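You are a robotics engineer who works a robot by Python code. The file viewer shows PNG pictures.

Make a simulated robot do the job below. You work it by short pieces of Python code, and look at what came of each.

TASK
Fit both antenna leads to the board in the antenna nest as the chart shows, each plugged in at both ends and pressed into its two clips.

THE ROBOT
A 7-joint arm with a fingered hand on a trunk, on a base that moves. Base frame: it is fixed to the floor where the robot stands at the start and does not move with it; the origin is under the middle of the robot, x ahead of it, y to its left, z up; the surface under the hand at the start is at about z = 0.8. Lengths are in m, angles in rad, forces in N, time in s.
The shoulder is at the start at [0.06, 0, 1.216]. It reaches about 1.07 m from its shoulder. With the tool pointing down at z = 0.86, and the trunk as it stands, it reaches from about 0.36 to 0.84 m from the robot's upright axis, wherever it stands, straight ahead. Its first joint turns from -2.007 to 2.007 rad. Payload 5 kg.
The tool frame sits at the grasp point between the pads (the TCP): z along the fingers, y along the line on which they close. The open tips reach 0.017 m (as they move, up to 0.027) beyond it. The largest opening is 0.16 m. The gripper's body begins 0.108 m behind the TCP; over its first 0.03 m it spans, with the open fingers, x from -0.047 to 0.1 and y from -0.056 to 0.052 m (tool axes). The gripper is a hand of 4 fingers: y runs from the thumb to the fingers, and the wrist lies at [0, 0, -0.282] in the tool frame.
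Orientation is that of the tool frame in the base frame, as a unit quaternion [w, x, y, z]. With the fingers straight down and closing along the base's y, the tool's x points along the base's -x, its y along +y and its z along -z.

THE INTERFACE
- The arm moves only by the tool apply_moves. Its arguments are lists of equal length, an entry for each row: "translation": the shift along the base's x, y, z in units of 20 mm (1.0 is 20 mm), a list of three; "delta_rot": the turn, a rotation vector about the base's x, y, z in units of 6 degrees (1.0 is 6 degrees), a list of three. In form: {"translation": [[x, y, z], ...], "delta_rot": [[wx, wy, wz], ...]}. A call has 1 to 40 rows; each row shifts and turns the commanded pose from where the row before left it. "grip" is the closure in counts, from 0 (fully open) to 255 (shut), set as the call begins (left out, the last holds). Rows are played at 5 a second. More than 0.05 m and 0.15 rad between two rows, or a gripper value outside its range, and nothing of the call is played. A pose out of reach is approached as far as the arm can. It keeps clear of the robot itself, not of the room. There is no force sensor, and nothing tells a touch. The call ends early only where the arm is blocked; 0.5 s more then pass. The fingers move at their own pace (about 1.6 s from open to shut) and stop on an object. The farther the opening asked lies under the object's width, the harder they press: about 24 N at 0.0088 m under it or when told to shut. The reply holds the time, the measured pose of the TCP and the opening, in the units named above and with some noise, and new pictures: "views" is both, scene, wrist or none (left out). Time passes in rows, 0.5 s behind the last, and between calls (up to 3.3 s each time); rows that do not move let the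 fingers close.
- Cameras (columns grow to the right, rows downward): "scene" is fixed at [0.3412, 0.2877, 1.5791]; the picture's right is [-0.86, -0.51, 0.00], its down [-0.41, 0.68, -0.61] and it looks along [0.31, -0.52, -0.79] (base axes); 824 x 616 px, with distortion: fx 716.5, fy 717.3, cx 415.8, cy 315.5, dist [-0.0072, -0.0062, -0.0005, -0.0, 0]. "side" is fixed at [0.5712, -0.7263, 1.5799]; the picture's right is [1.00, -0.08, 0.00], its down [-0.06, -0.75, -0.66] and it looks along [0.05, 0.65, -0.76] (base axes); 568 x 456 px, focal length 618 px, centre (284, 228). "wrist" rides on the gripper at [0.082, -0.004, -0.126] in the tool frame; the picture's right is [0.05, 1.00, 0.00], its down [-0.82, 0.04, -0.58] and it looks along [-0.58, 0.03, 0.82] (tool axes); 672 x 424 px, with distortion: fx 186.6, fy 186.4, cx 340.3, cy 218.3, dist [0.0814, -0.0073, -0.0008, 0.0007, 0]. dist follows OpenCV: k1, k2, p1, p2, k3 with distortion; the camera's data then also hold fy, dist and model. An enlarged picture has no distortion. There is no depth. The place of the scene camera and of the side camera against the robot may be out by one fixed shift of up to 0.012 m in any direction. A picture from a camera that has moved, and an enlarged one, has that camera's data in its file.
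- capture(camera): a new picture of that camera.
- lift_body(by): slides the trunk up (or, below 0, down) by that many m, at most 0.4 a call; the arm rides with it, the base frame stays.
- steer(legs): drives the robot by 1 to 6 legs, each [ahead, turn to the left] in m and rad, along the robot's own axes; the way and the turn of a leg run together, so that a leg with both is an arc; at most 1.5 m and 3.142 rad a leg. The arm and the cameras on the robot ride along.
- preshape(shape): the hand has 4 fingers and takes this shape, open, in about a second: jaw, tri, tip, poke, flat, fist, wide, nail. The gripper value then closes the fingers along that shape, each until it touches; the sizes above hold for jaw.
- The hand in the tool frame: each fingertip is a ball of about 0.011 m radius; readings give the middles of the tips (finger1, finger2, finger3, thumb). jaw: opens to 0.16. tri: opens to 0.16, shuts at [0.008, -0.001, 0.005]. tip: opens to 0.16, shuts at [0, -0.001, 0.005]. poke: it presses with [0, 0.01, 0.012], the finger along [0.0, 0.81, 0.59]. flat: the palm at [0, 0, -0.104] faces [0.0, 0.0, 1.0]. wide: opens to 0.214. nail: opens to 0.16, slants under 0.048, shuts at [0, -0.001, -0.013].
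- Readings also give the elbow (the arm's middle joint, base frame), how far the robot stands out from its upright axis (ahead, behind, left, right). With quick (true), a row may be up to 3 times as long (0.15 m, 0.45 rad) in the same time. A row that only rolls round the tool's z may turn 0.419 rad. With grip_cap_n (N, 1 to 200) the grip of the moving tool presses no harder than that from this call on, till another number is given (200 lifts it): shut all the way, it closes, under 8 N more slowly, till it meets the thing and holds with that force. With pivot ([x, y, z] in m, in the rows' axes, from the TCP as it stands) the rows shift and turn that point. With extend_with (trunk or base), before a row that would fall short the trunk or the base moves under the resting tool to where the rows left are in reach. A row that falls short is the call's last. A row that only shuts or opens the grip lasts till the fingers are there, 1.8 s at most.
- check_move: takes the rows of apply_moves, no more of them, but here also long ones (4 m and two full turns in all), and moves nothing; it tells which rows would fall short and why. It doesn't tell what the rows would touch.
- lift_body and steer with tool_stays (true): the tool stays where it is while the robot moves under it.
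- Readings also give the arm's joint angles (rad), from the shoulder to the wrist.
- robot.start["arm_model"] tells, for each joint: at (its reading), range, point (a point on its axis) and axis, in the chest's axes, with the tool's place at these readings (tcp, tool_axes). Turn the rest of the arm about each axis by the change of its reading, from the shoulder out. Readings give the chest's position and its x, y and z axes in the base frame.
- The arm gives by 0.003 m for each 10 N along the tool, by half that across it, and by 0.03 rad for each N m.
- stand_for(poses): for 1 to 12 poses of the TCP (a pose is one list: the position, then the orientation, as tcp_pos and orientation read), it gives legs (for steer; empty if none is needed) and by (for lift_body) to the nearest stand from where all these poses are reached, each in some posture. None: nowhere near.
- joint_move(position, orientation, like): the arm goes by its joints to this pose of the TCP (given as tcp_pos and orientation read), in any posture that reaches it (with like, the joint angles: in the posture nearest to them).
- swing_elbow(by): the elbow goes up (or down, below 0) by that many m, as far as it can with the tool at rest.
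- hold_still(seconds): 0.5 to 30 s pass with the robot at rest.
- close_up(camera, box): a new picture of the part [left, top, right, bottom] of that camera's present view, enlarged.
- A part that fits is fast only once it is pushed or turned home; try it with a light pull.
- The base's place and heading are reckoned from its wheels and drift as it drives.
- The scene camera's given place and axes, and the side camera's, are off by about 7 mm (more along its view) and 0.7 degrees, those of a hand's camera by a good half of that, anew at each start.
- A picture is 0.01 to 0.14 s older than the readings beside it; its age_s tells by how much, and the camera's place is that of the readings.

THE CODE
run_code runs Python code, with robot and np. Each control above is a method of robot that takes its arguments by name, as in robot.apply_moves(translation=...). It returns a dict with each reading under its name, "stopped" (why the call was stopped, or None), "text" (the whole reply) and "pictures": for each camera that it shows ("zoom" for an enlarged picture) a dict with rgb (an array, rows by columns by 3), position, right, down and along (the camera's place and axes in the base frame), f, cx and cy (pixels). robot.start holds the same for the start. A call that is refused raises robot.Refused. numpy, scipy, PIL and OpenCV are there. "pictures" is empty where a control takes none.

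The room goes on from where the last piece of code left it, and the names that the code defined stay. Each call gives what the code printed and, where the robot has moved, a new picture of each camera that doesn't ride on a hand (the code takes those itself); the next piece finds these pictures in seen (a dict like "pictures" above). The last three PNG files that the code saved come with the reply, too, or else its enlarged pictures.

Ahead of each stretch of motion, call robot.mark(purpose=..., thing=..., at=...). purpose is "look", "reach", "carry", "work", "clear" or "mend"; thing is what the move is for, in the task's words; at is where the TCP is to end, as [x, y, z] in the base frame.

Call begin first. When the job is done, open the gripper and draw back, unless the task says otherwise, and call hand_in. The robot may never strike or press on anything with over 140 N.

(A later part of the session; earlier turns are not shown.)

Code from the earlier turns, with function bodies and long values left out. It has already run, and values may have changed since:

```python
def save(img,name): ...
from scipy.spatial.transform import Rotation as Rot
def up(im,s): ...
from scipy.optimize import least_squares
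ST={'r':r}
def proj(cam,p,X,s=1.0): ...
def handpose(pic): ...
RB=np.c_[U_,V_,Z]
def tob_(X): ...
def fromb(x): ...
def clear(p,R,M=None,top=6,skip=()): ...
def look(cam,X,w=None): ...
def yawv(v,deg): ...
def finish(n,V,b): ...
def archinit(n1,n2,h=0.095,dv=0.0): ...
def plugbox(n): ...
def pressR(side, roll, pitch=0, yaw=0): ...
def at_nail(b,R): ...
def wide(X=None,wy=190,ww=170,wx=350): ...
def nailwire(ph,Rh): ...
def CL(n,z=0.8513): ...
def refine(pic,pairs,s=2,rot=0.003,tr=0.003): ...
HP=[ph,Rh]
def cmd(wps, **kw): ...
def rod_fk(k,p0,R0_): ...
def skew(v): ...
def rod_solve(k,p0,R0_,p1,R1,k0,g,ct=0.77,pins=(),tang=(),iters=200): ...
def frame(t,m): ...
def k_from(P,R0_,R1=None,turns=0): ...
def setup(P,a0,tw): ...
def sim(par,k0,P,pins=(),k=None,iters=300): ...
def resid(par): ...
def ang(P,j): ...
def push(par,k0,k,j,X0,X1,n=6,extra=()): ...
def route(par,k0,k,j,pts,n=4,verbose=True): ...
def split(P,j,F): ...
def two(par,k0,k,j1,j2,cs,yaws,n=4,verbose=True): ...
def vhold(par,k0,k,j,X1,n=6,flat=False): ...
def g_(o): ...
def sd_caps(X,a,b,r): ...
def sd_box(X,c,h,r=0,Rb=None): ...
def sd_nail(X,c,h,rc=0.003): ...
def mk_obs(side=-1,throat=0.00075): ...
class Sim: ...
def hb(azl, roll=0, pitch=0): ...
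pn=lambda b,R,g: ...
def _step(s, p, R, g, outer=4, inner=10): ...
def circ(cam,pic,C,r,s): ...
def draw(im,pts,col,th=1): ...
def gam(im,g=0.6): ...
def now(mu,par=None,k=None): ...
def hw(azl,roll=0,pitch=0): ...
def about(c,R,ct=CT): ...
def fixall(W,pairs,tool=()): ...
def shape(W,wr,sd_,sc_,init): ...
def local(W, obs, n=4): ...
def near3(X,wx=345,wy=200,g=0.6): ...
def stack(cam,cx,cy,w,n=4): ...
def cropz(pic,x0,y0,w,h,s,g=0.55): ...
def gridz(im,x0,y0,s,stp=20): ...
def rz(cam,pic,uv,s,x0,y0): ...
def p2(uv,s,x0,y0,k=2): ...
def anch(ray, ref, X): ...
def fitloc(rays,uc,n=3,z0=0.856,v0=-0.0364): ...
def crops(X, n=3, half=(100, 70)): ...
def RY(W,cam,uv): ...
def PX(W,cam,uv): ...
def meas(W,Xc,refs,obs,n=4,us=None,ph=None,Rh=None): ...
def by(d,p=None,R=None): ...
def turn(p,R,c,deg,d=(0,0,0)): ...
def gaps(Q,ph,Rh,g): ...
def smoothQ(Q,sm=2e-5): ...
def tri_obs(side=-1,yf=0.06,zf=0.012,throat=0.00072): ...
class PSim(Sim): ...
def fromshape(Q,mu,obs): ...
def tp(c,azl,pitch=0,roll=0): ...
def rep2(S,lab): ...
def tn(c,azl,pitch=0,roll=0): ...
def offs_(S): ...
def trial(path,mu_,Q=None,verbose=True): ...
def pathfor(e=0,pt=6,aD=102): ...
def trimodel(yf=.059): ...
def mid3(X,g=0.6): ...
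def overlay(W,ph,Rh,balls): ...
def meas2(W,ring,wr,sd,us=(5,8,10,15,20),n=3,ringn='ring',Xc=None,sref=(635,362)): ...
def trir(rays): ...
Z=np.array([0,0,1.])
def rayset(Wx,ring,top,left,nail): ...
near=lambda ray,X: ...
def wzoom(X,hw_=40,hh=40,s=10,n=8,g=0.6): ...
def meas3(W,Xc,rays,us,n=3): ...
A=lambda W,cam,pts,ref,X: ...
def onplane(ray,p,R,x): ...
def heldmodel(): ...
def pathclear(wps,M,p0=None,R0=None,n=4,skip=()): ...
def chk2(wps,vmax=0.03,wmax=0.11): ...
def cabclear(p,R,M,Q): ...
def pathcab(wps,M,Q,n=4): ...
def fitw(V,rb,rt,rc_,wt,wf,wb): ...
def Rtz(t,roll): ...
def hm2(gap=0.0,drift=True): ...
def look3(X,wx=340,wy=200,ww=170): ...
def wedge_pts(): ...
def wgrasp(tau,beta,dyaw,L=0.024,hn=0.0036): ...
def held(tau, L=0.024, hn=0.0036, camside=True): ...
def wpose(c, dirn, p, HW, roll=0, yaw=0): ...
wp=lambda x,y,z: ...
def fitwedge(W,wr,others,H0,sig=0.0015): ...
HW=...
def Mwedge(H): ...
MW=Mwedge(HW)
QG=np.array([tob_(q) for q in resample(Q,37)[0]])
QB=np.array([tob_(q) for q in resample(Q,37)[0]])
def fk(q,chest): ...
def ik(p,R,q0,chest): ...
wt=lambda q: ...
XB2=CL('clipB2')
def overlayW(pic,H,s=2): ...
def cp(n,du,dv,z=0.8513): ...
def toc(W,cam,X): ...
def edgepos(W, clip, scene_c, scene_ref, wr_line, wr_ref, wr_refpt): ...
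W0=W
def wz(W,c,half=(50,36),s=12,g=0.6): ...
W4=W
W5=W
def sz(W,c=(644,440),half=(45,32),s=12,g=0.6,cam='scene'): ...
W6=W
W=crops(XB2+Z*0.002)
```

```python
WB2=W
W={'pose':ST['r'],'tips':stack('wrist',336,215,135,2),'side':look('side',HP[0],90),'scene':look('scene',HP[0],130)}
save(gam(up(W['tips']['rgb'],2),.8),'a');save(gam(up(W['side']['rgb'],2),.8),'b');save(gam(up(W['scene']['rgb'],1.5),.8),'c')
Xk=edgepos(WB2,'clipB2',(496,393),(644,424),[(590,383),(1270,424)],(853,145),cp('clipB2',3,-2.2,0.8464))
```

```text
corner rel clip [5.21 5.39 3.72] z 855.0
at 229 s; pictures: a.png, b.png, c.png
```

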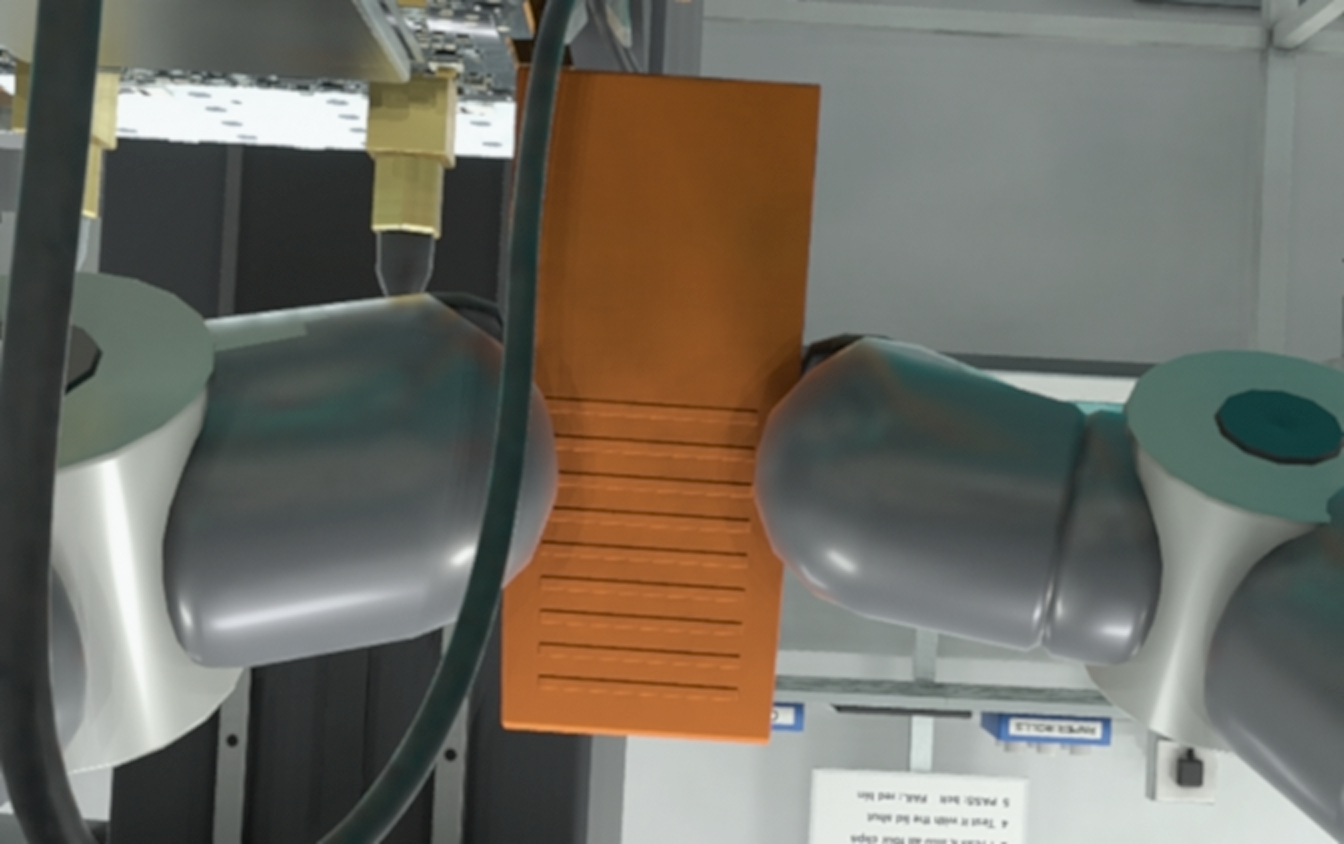

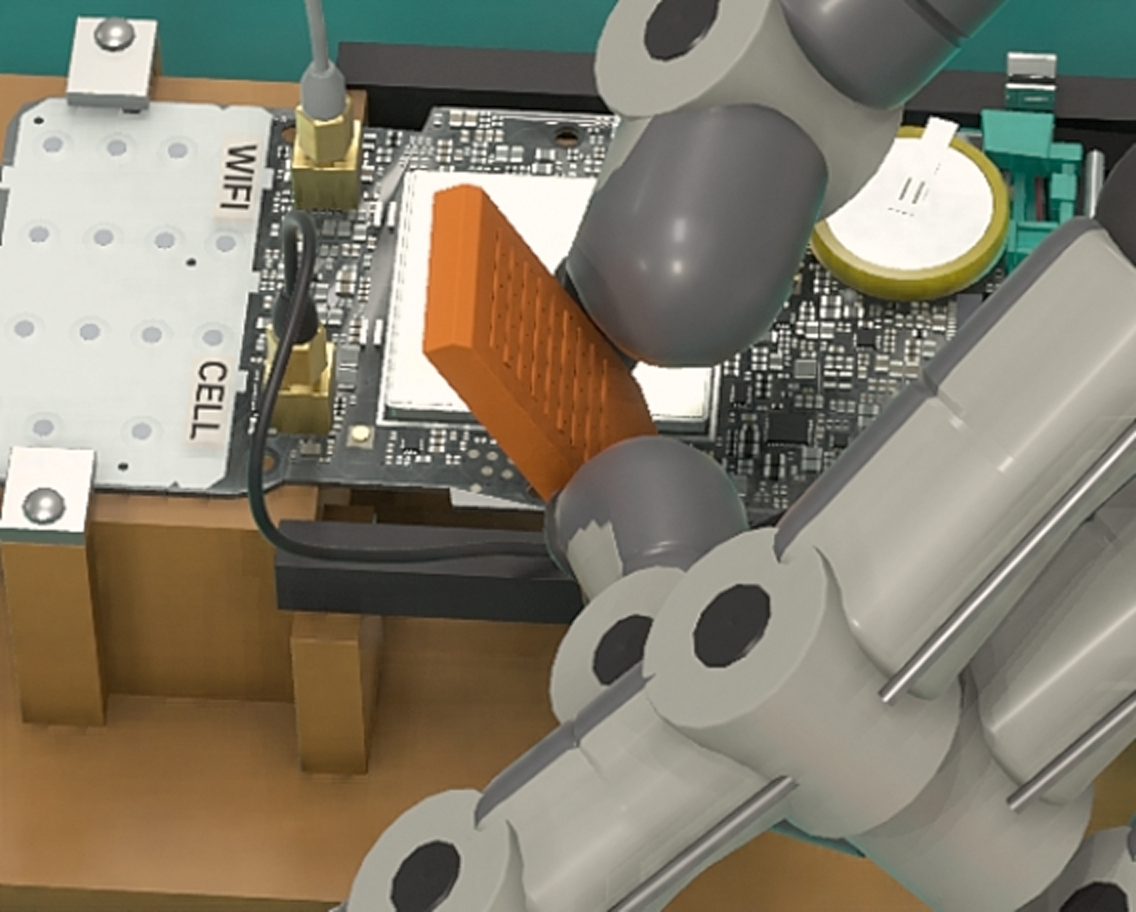

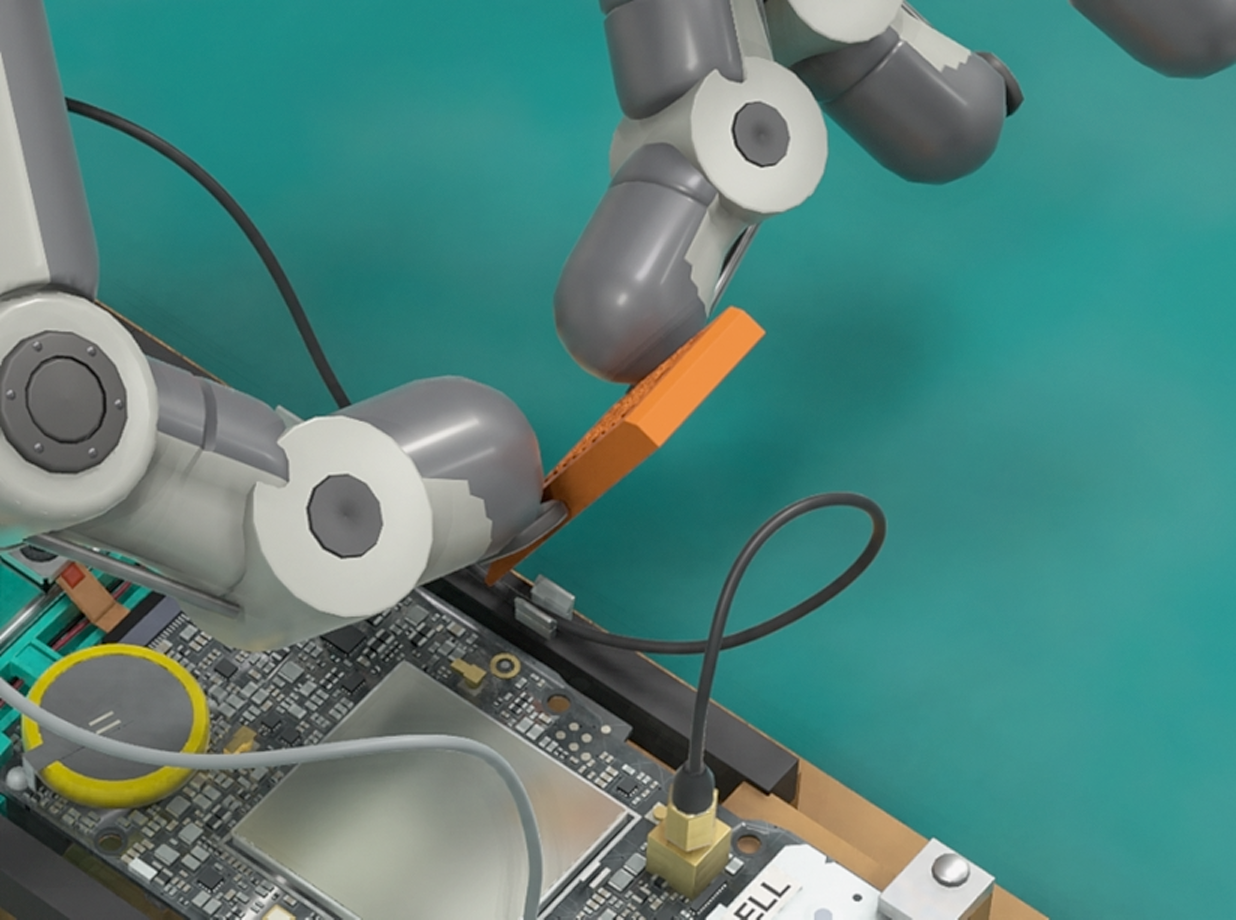

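```python
def refit(W,wr,others,Xk=None,corner=(0,11.3,0)):
    global HW,MW
    ph,Rh=handpose(W['tips']);H0=HW
    def f(x):
        Rt=Rot.from_rotvec(x[3:6]).as_matrix()@H0[1];e=H0[0]+x[:3];res=list((x[6:]+ph-HP[0])/0.003)+list(x[:3]/0.001)+list(x[3:6]/0.05)
        for q,uv in wr: res+=list((proj('wrist',W['tips'],ph+Rh@(e+Rt@np.array(q)/1000),2)[0]-uv)/1.5)
        for cam,q,uv in others: res+=list((proj(cam,W[cam],ph+x[6:]+Rh@(e+Rt@np.array(q)/1000),2 if cam=='side' else 1.5)[0]-uv)/2.0)
        if Xk is not None: res+=list((ph+x[6:]+Rh@(e+Rt@np.array(corner)/1000)-Xk)/0.0002)
        return np.array(res)
    s=least_squares(f,np.zeros(9),x_scale=[.001]*3+[.02]*3+[.001]*3);x=s.x;print(s.fun[9:].round(1))
    HW=(H0[0]+x[:3],Rot.from_rotvec(x[3:6]).as_matrix()@H0[1]);MW=Mwedge(HW)
    print('edge in tool',(HW[0]*1000).round(1),'turn',np.degrees(x[3:6]).round(1),'hand-HP',(RB.T@(ph+x[6:]-HP[0])*1000).round(1),'Rh-HP',np.degrees(Rot.from_matrix(Rh@HP[1].T).as_rotvec()).round(2))
    Rw_=RB.T@Rh@HW[1];print('pitch %.1f'%np.degrees(np.arcsin(-Rw_[2,0])),'edge dir',Rw_[:,1].round(3))
    Xe=ph+x[6:]+Rh@HW[0];HP[0]=Xe-HP[1]@HW[0];print('edge centre',(tob_(Xe)*1000).round(1))
refit(W,[((0,11.3,1.2),(517,68)),((0,-11.3,1.2),(820,86)),((-55.5,11.3,5.8),(502,723)),((-55.5,-11.3,5.8),(769,739))],
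 [('side',(-57,-11.3,0),(425,351)),('scene',(-57,-11.3,0),(766,331)),('scene',(-57,11.3,0),(658,447))],Xk)
for pch in(56,58,60,63):
    w=wpose([-41.5,-44.1,847],1,pch,HW);print(pch,clear(*w,MW,3),cabclear(*w,MW,QG),cabclear(*w,MW,QB[30:]),'d %.3f'%np.linalg.norm(w[0]-0.282*w[1][:,2]-np.array(ST['r']['chest position'])-[0.06,0,0]))
    chk2([w])
```

```text
[ 0.5 -1.  -0.9 -0.2  1.2  0.2 -0.8  1.1 -1.3  0.7 -1.6  0.8  0.2 -0.1  0.4 -0.5  0.7]
edge in tool [24.1 -1.9  5.9] turn [-2.4 -0.3 -0.3] hand-HP [0.8 0.3 1.1] Rh-HP [ 0.22 -0.1   0.03]
pitch 63.2 edge dir [-0.037  0.999 -0.017]
edge centre [-86.5 -42.  855.4]
56 [(0.5, 'wedge', 'clipB1'), (11.3, 'tdip', 'camm'), (12.6, 'tnail', 'clipB1')] (2.3, 'tdip') (20.3, 'tdip') d 0.750
2 rows every row is in reach
fingertips at the last pose, as now bent (base frame): [[0.637, -0.301, 0.84], [0.641, -0.223, 0.875], [0.595, -0.296, 0.882], [0.649, -0.186, 0.877]]
58 [(0.5, 'wedge', 'railB'), (11.2, 'tdip', 'camm'), (12.8, 'tnail', 'clipB1')] (1.7, 'tdip') (19.7, 'tdip') d 0.758
2 rows every row is in reach
fingertips at the last pose, as now bent (base frame): [[0.637, -0.3, 0.84], [0.642, -0.223, 0.875], [0.596, -0.296, 0.884], [0.65, -0.186, 0.878]]
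60 [(0.5, 'wedge', 'railB'), (11.0, 'tdip', 'camm'), (13.0, 'tnail', 'clipB1')] (1.7, 'tdip') (19.2, 'tdip') d 0.767
2 rows every row is in reach
fingertips at the last pose, as now bent (base frame): [[0.637, -0.3, 0.84], [0.642, -0.223, 0.875], [0.597, -0.296, 0.885], [0.651, -0.186, 0.878]]
63 [(0.5, 'wedge', 'railB'), (10.7, 'tdip', 'camm'), (13.2, 'tnail', 'clipB1')] (1.0, 'tdip') (19.0, 'tdip') d 0.779
2 rows every row is in reach
fingertips at the last pose, as now bent (base frame): [[0.637, -0.3, 0.84], [0.644, -0.224, 0.875], [0.6, -0.296, 0.887], [0.652, -0.186, 0.878]]
at 229 s; pictures: scene, side
```

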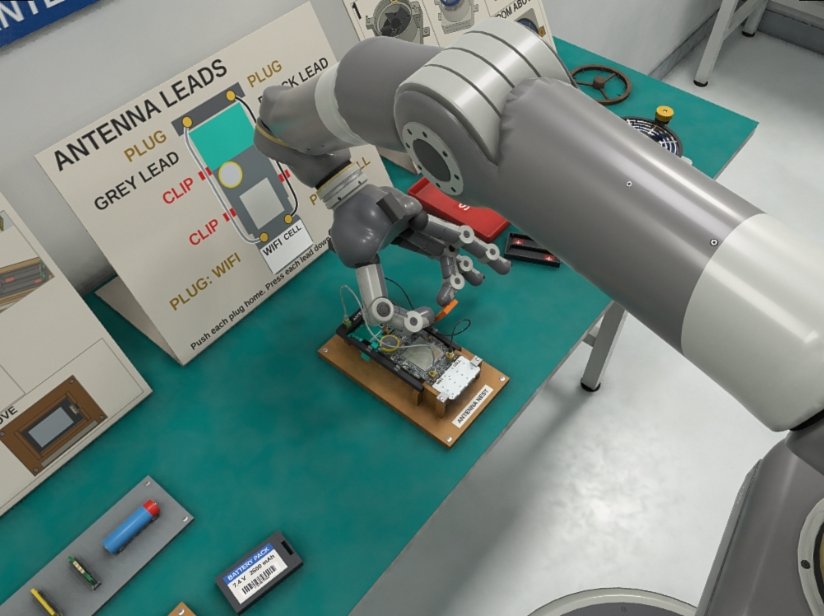

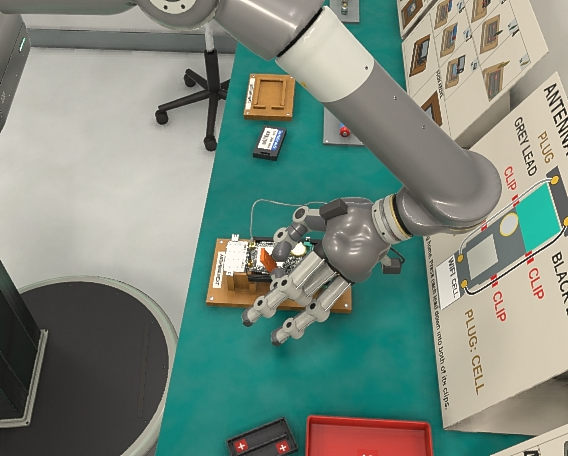

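```python
PCH=56
XB1=CL('clipB1')
robot.mark(purpose='work',thing='smooth the black lead down into its clip nearer the antenna',at=wpose([-41.2,-44.1,847],1,PCH,HW)[0].round(4).tolist())
r=cmd([wpose([-74,-42.3,857.5],1,60,HW),wpose([-55,-43,856],1,PCH,HW)],vmax=0.004,wmax=0.03)
W=crops(XB1+Z*0.002)
```

```text
t 231.3 stopped None tcp [0.6222, -0.2021, 0.8768] q [-0.048, 0.918, -0.072, -0.388] open 0.0111 
 tips [[0.0306, 0.0946, 0.0038], [0.0003, 0.0162, -0.011], [-0.0297, 0.095, 0.0048], [0.0001, -0.0217, -0.0133]] 
 joints [0.251, 1.318, -0.208, 0.915, -0.661, 2.121, 0.592] chest [0.082, -0.0002, 1.2169]
at 231 s; pictures: scene, side, a.png, b.png, c.png
```

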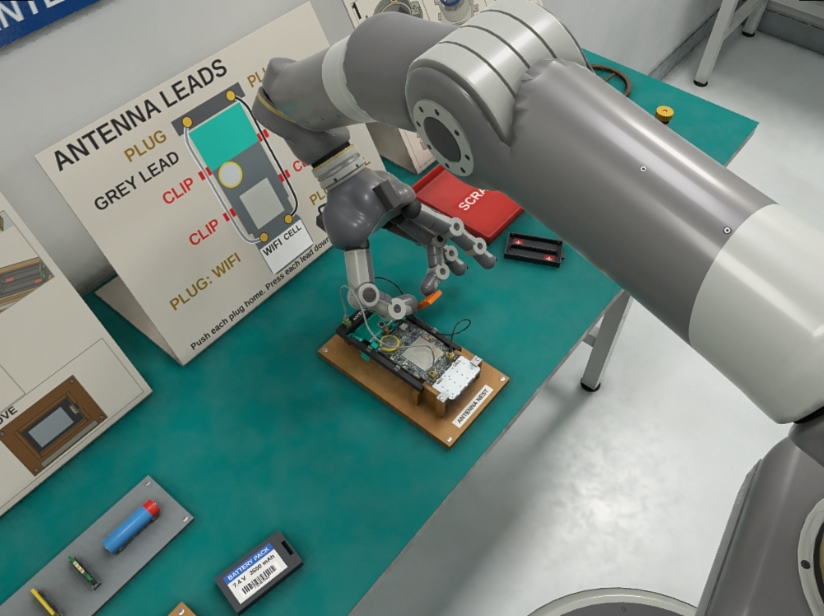

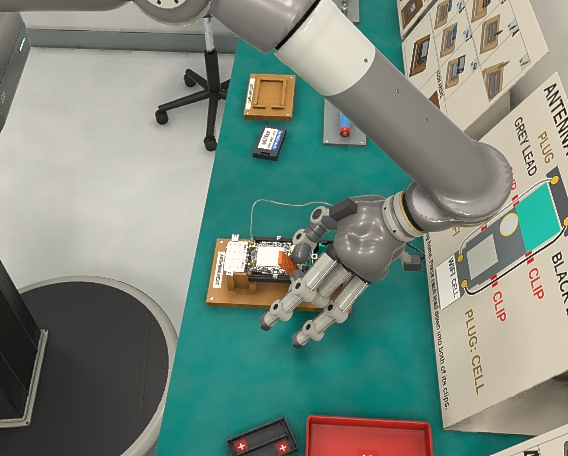

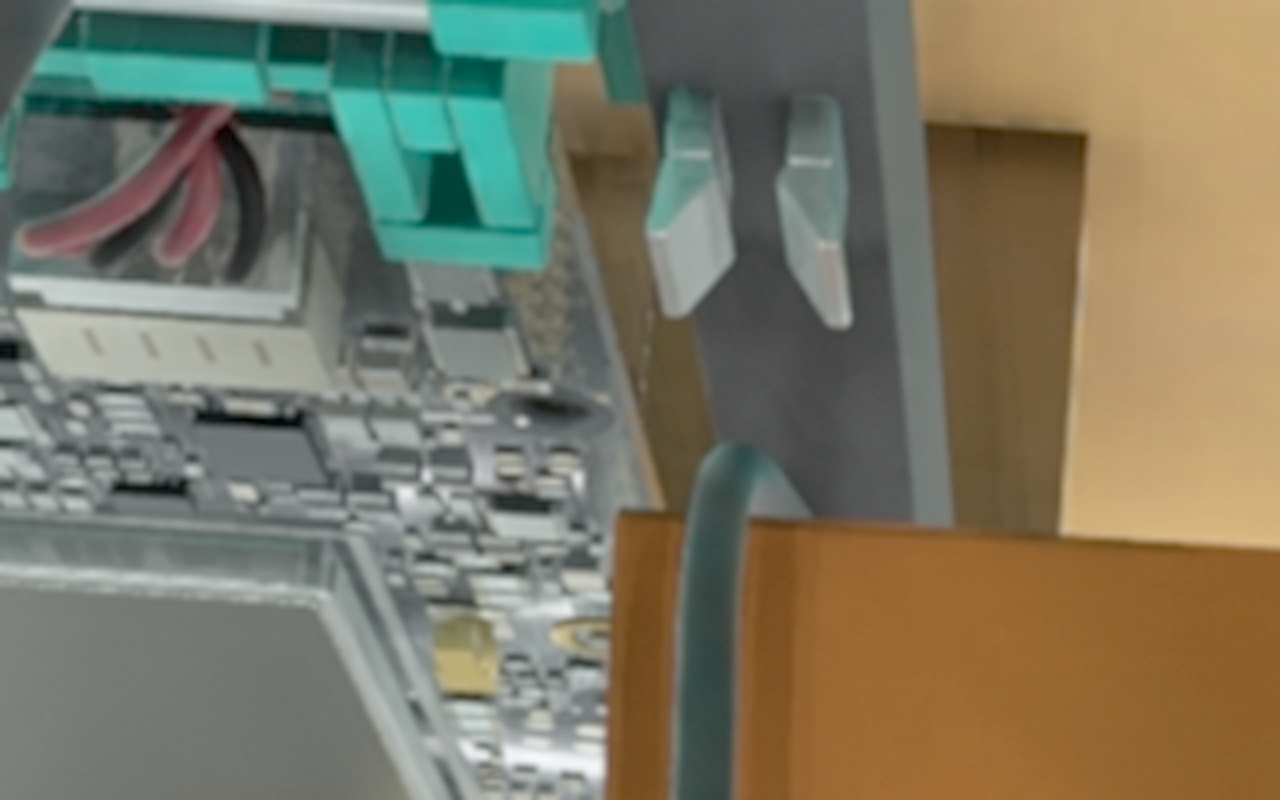

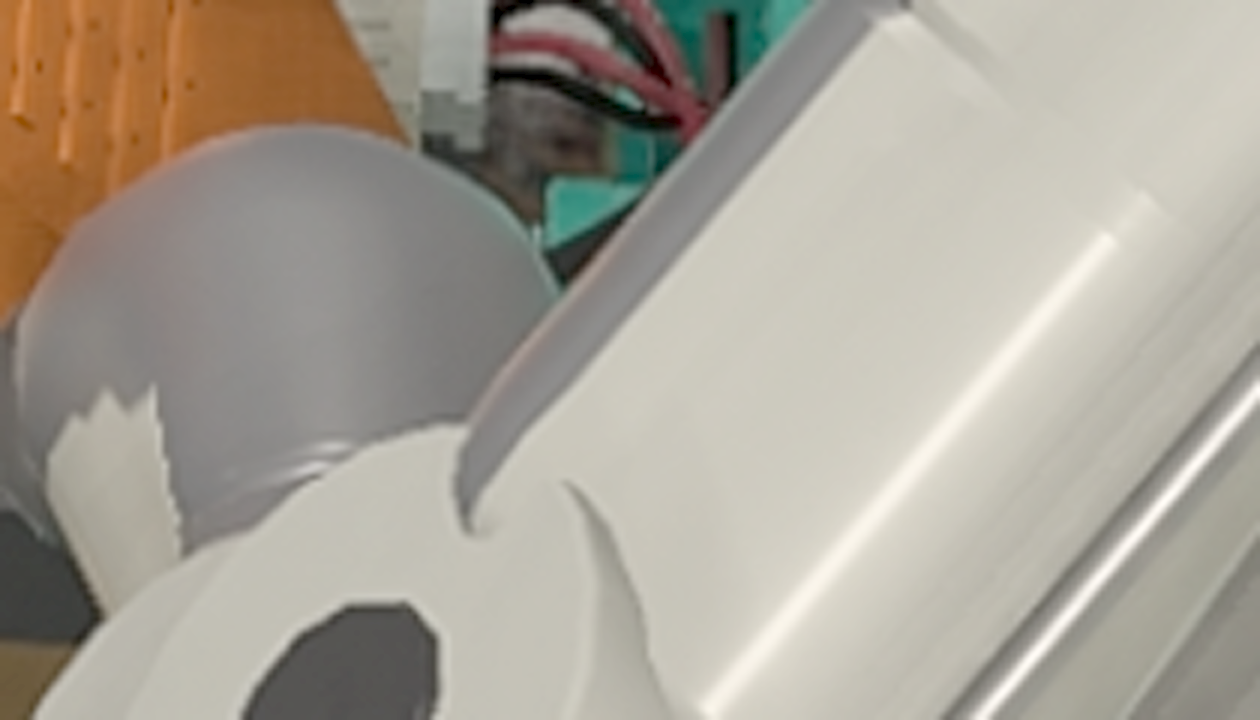

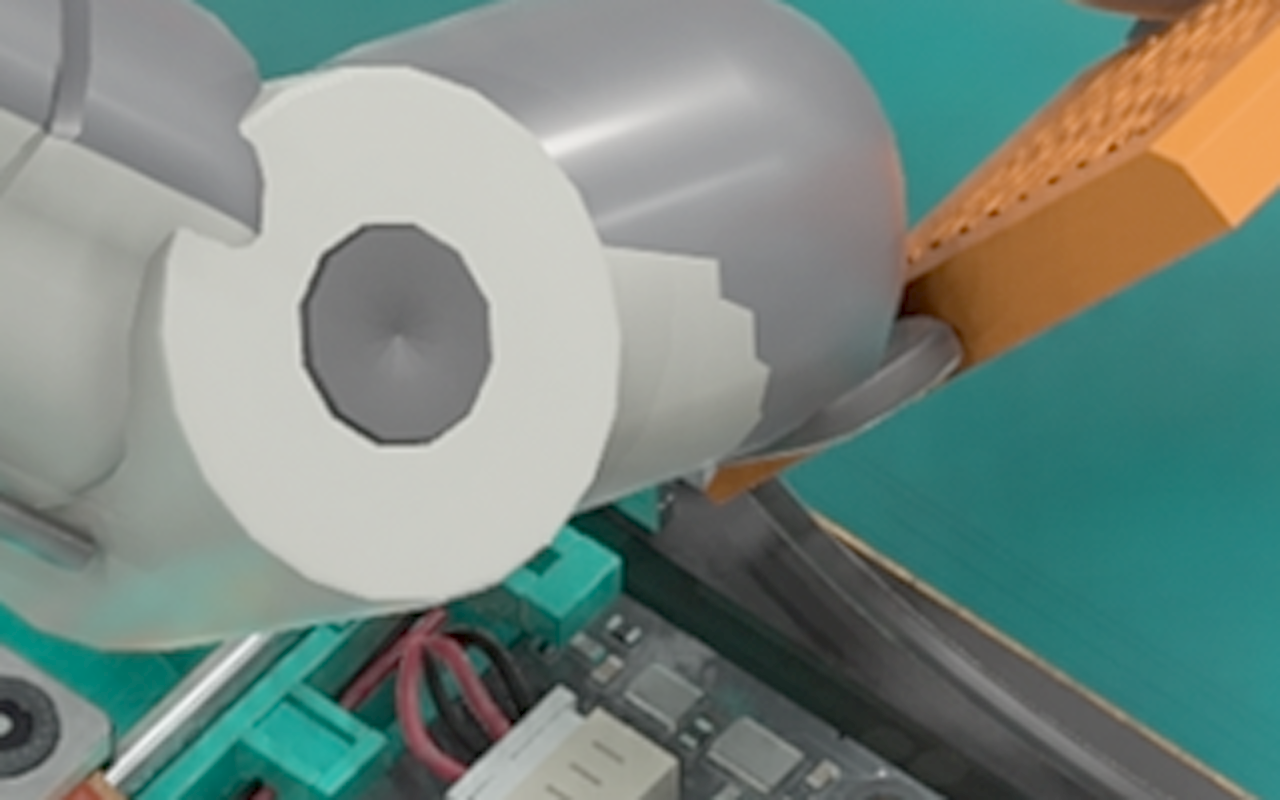

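```python
r=cmd([wpose([-48,-43.7,854.3],1,PCH,HW),wpose([-41.3,-44.0,853.3],1,PCH,HW)],vmax=0.003)
W7=W;W=crops(XB1+Z*0.002)
for cam in('wrist','scene'):
    print(cam,[np.round(toc(W,cam,cp('clipB1',du,dv))[0],0).tolist() for du,dv in((0,0),(-3,-2.5),(3,-2.5),(-3,2.5),(3,2.5))])
```

```text
t 233.0 stopped None tcp [0.6356, -0.205, 0.874] q [-0.048, 0.918, -0.072, -0.388] open 0.0108 
 tips [[0.0306, 0.0946, 0.0038], [0.0003, 0.0162, -0.011], [-0.0297, 0.095, 0.0048], [0.0008, -0.0209, -0.0133]] 
 joints [0.255, 1.368, -0.215, 0.815, -0.698, 2.201, 0.546] chest [0.082, -0.0003, 1.217]
wrist [[648.0, 346.0], [734.0, 383.0], [719.0, 317.0], [581.0, 373.0], [560.0, 306.0]]
scene [[642.0, 428.0], [719.0, 428.0], [628.0, 369.0], [656.0, 488.0], [565.0, 429.0]]
at 233 s; pictures: scene, side, a.png, b.png, c.png
```

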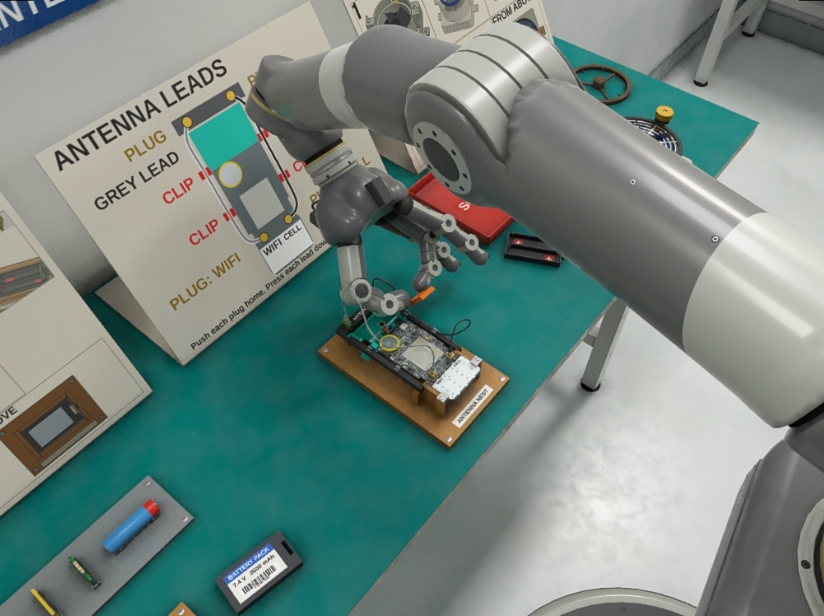

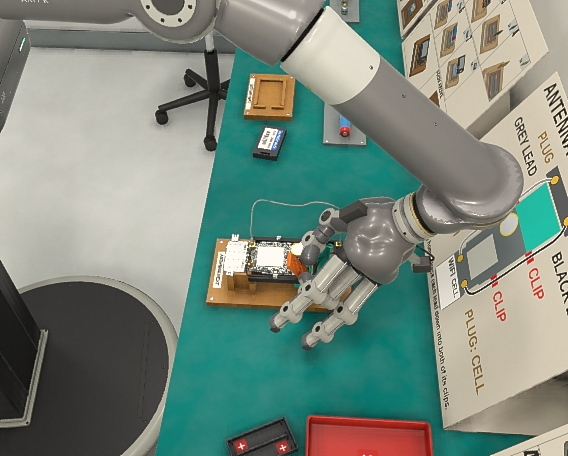

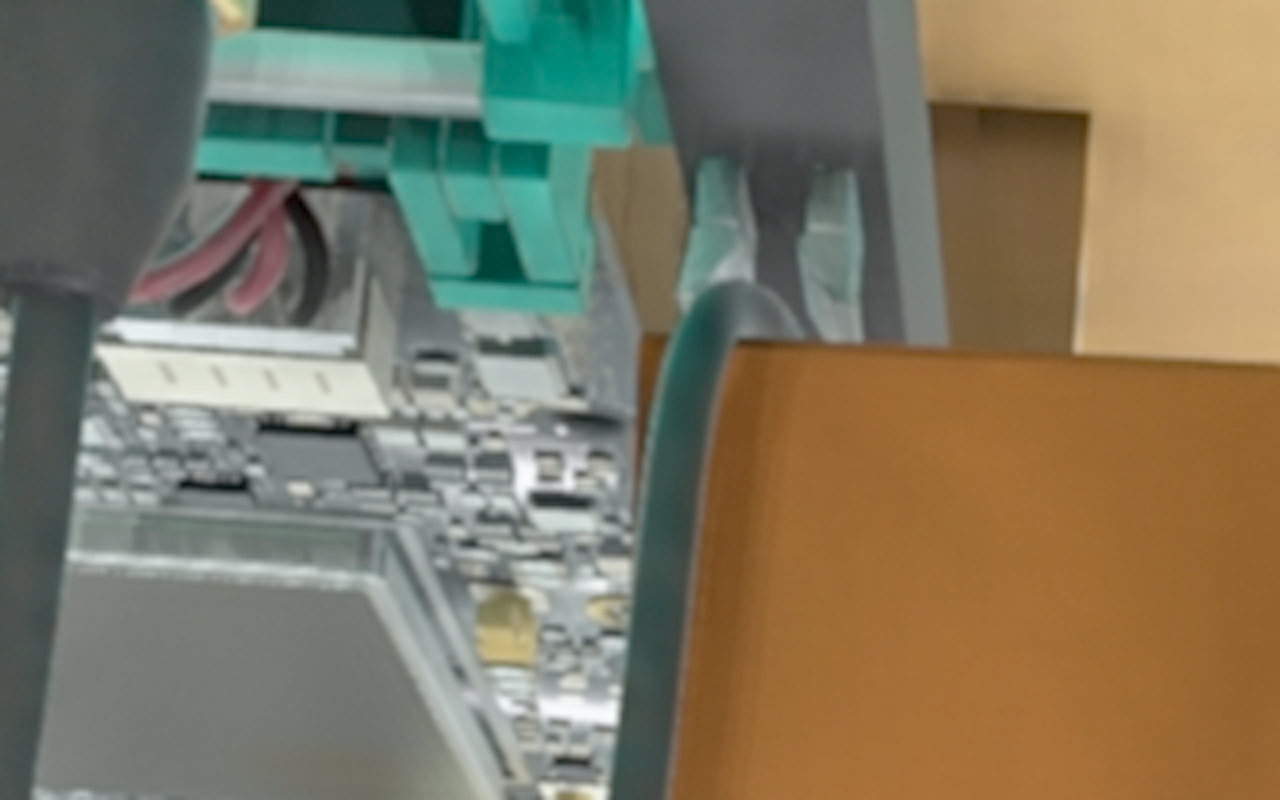

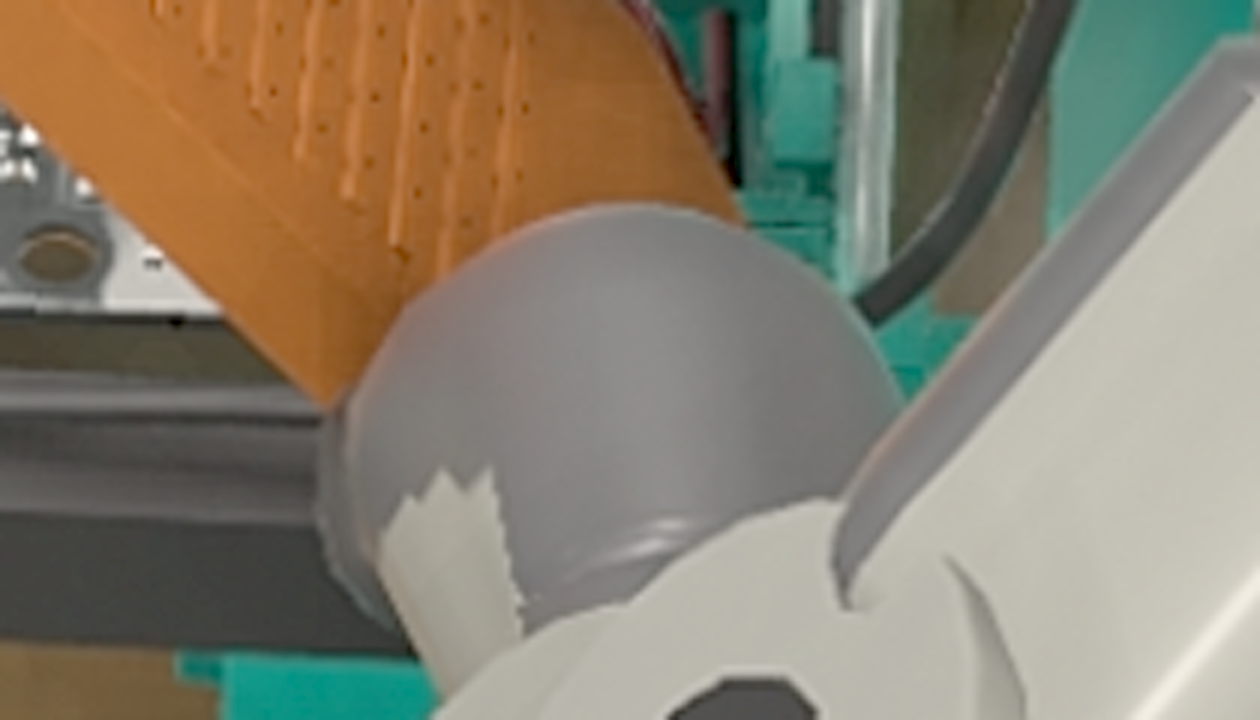

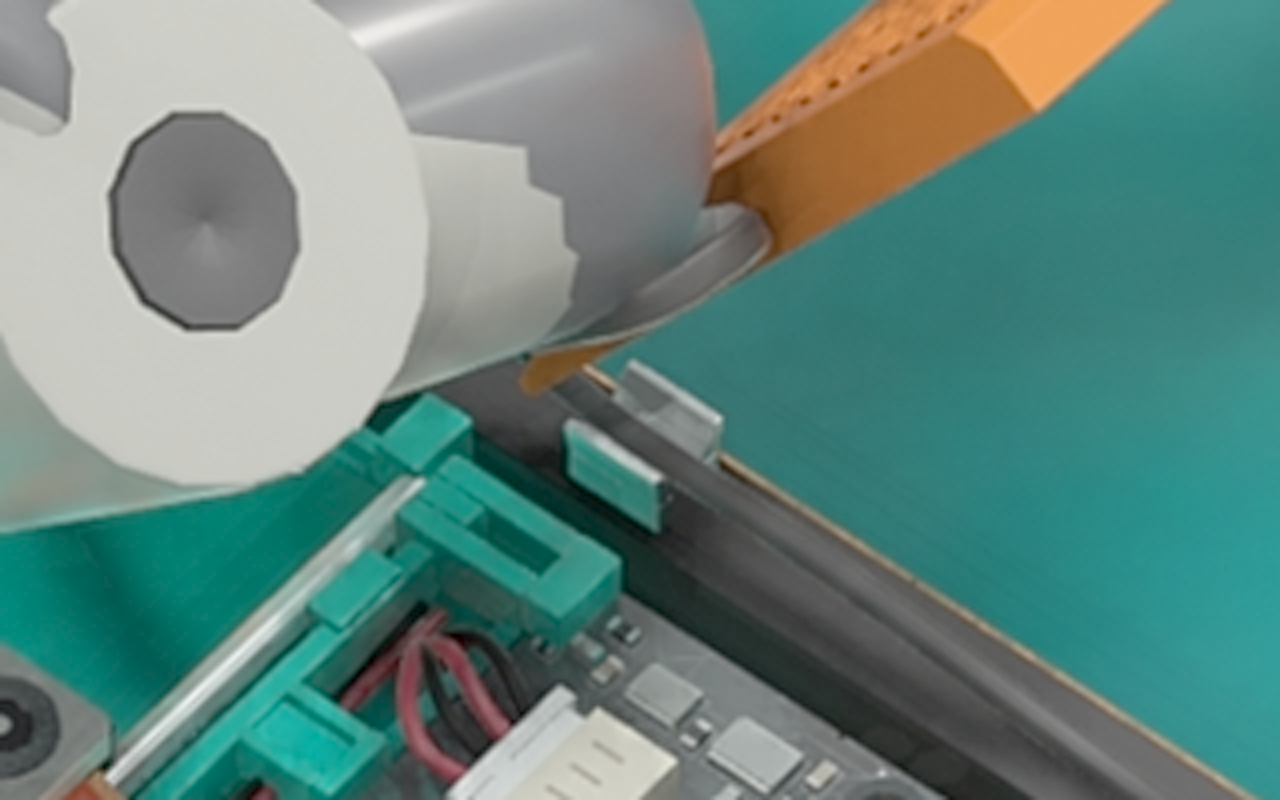

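```python
Xk=edgepos(W,'clipB1',(535,397),(645,425),[(642,335),(1270,367)],(850,171),cp('clipB1',3,-2.2,0.8464))
d=(Xk-XB1)@RB*1000
print(d)
```

```text
corner rel clip [4.67 3.07 1.53] z 852.8
[4.6692 3.0714 1.534 ]
at 233 s; pictures: none, as the robot has not moved
```

```python
r=cmd([by([0.9,-0.4,-2]),by([1.5,-0.5,-6.0])],vmax=0.0012)
W8=W;W=crops(XB1+Z*0.002)
```

```text
t 234.9 stopped None tcp [0.6378, -0.2051, 0.8675] q [-0.048, 0.918, -0.072, -0.388] open 0.0108 
 tips [[0.0306, 0.0946, 0.0038], [0.0003, 0.0162, -0.011], [-0.0297, 0.095, 0.0048], [0.0008, -0.0209, -0.0133]] 
 joints [0.257, 1.389, -0.215, 0.787, -0.702, 2.211, 0.541] chest [0.0819, -0.0003, 1.217]
at 235 s; pictures: scene, side, a.png, b.png, c.png
```

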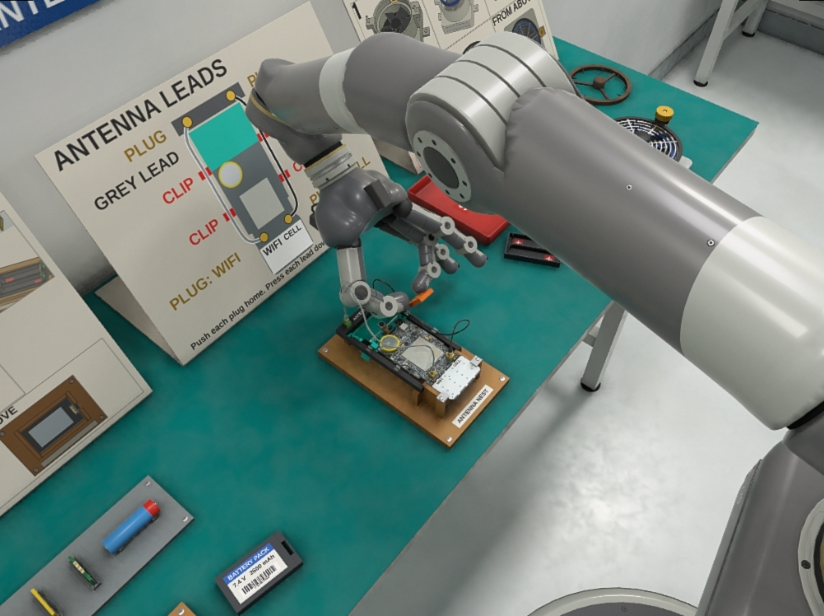

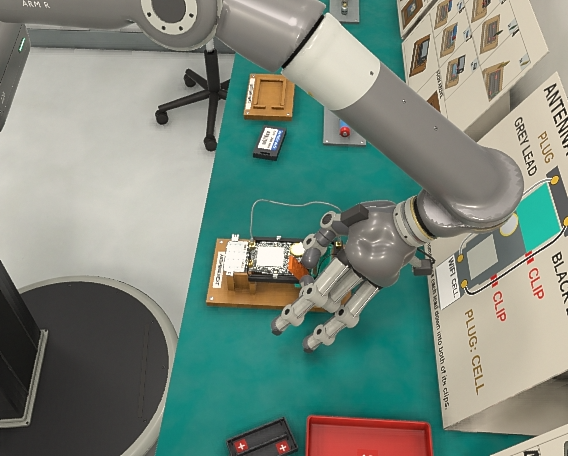

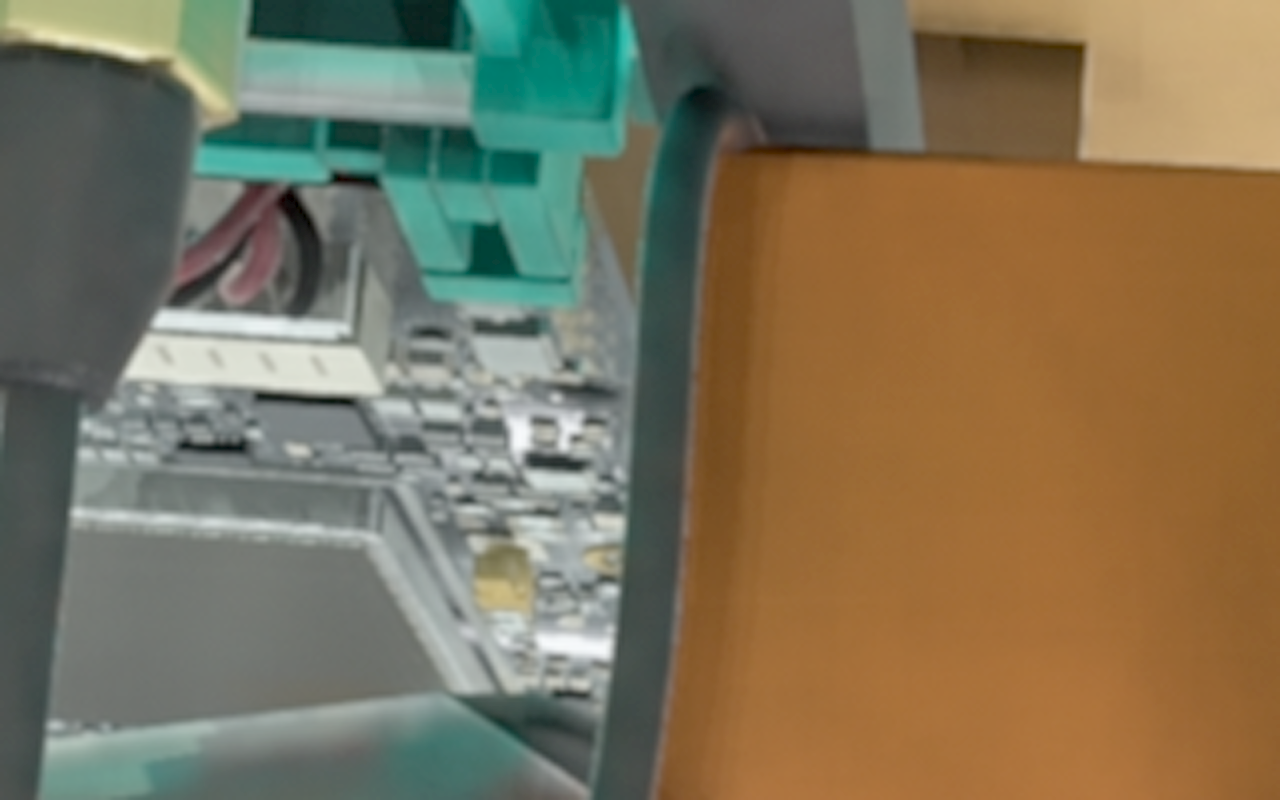

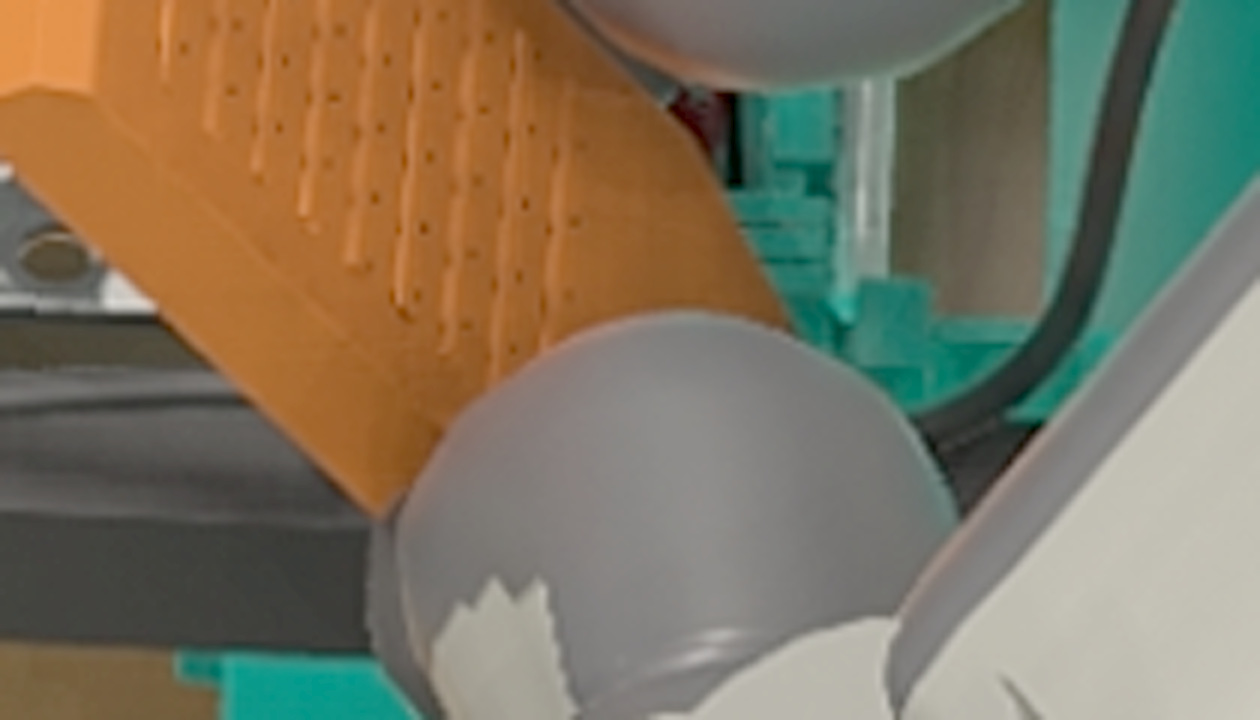

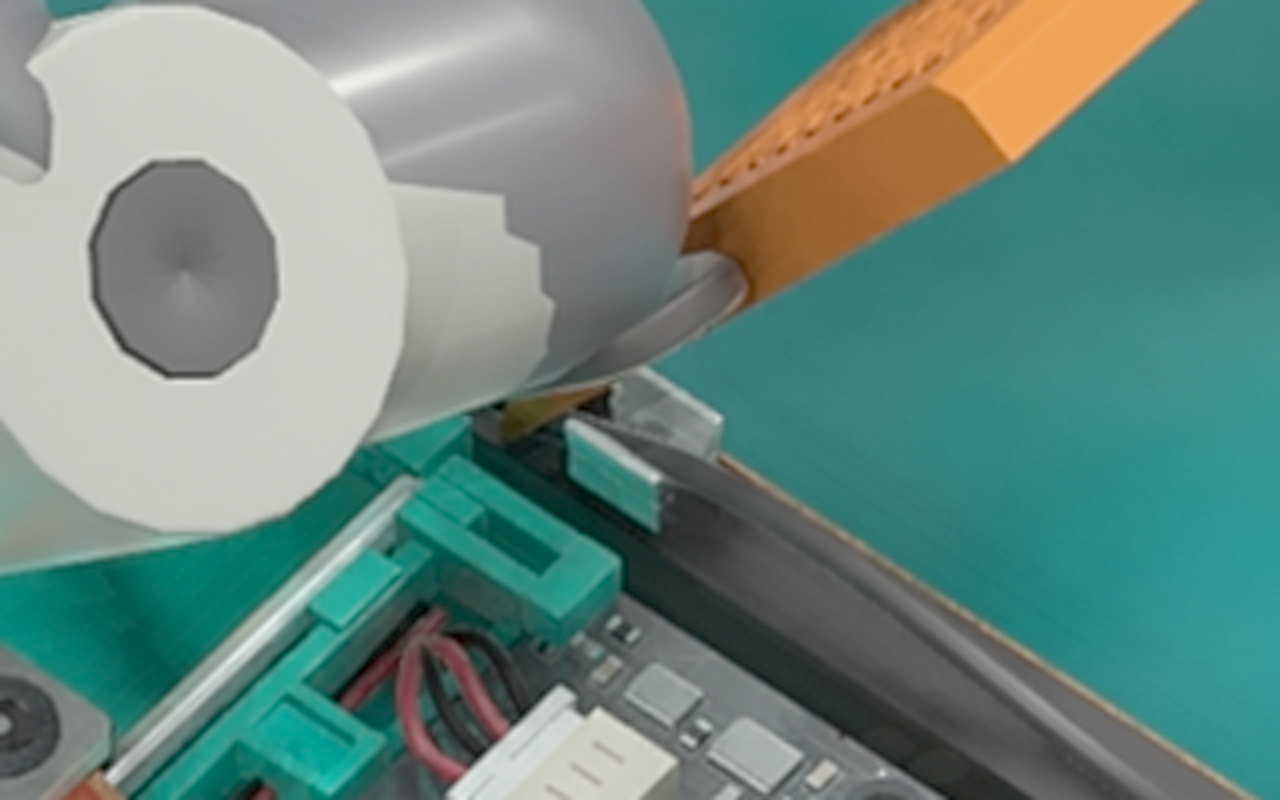

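```python
Xk=edgepos(W,'clipB1',(512,443),(645,425),[(720,148),(1270,173)],(372,391),fromb([-0.0,0,0]))*0 if False else None
r=cmd([by([-0.5,0,7.3]),by([-11.2,0,7.3]),by([-11.2,0,5.3])],vmax=0.003)
W9=W;W=crops(XB1+Z*0.002)
```

```text
t 237.0 stopped None tcp [0.6245, -0.2036, 0.8746] q [-0.048, 0.918, -0.072, -0.388] open 0.0107 
 tips [[0.0306, 0.0946, 0.0038], [0.0003, 0.0162, -0.011], [-0.0297, 0.095, 0.0048], [0.0008, -0.0209, -0.0133]] 
 joints [0.251, 1.335, -0.213, 0.885, -0.667, 2.142, 0.578] chest [0.0822, -0.0003, 1.2169]
at 237 s; pictures: scene, side, a.png, b.png, c.png
```

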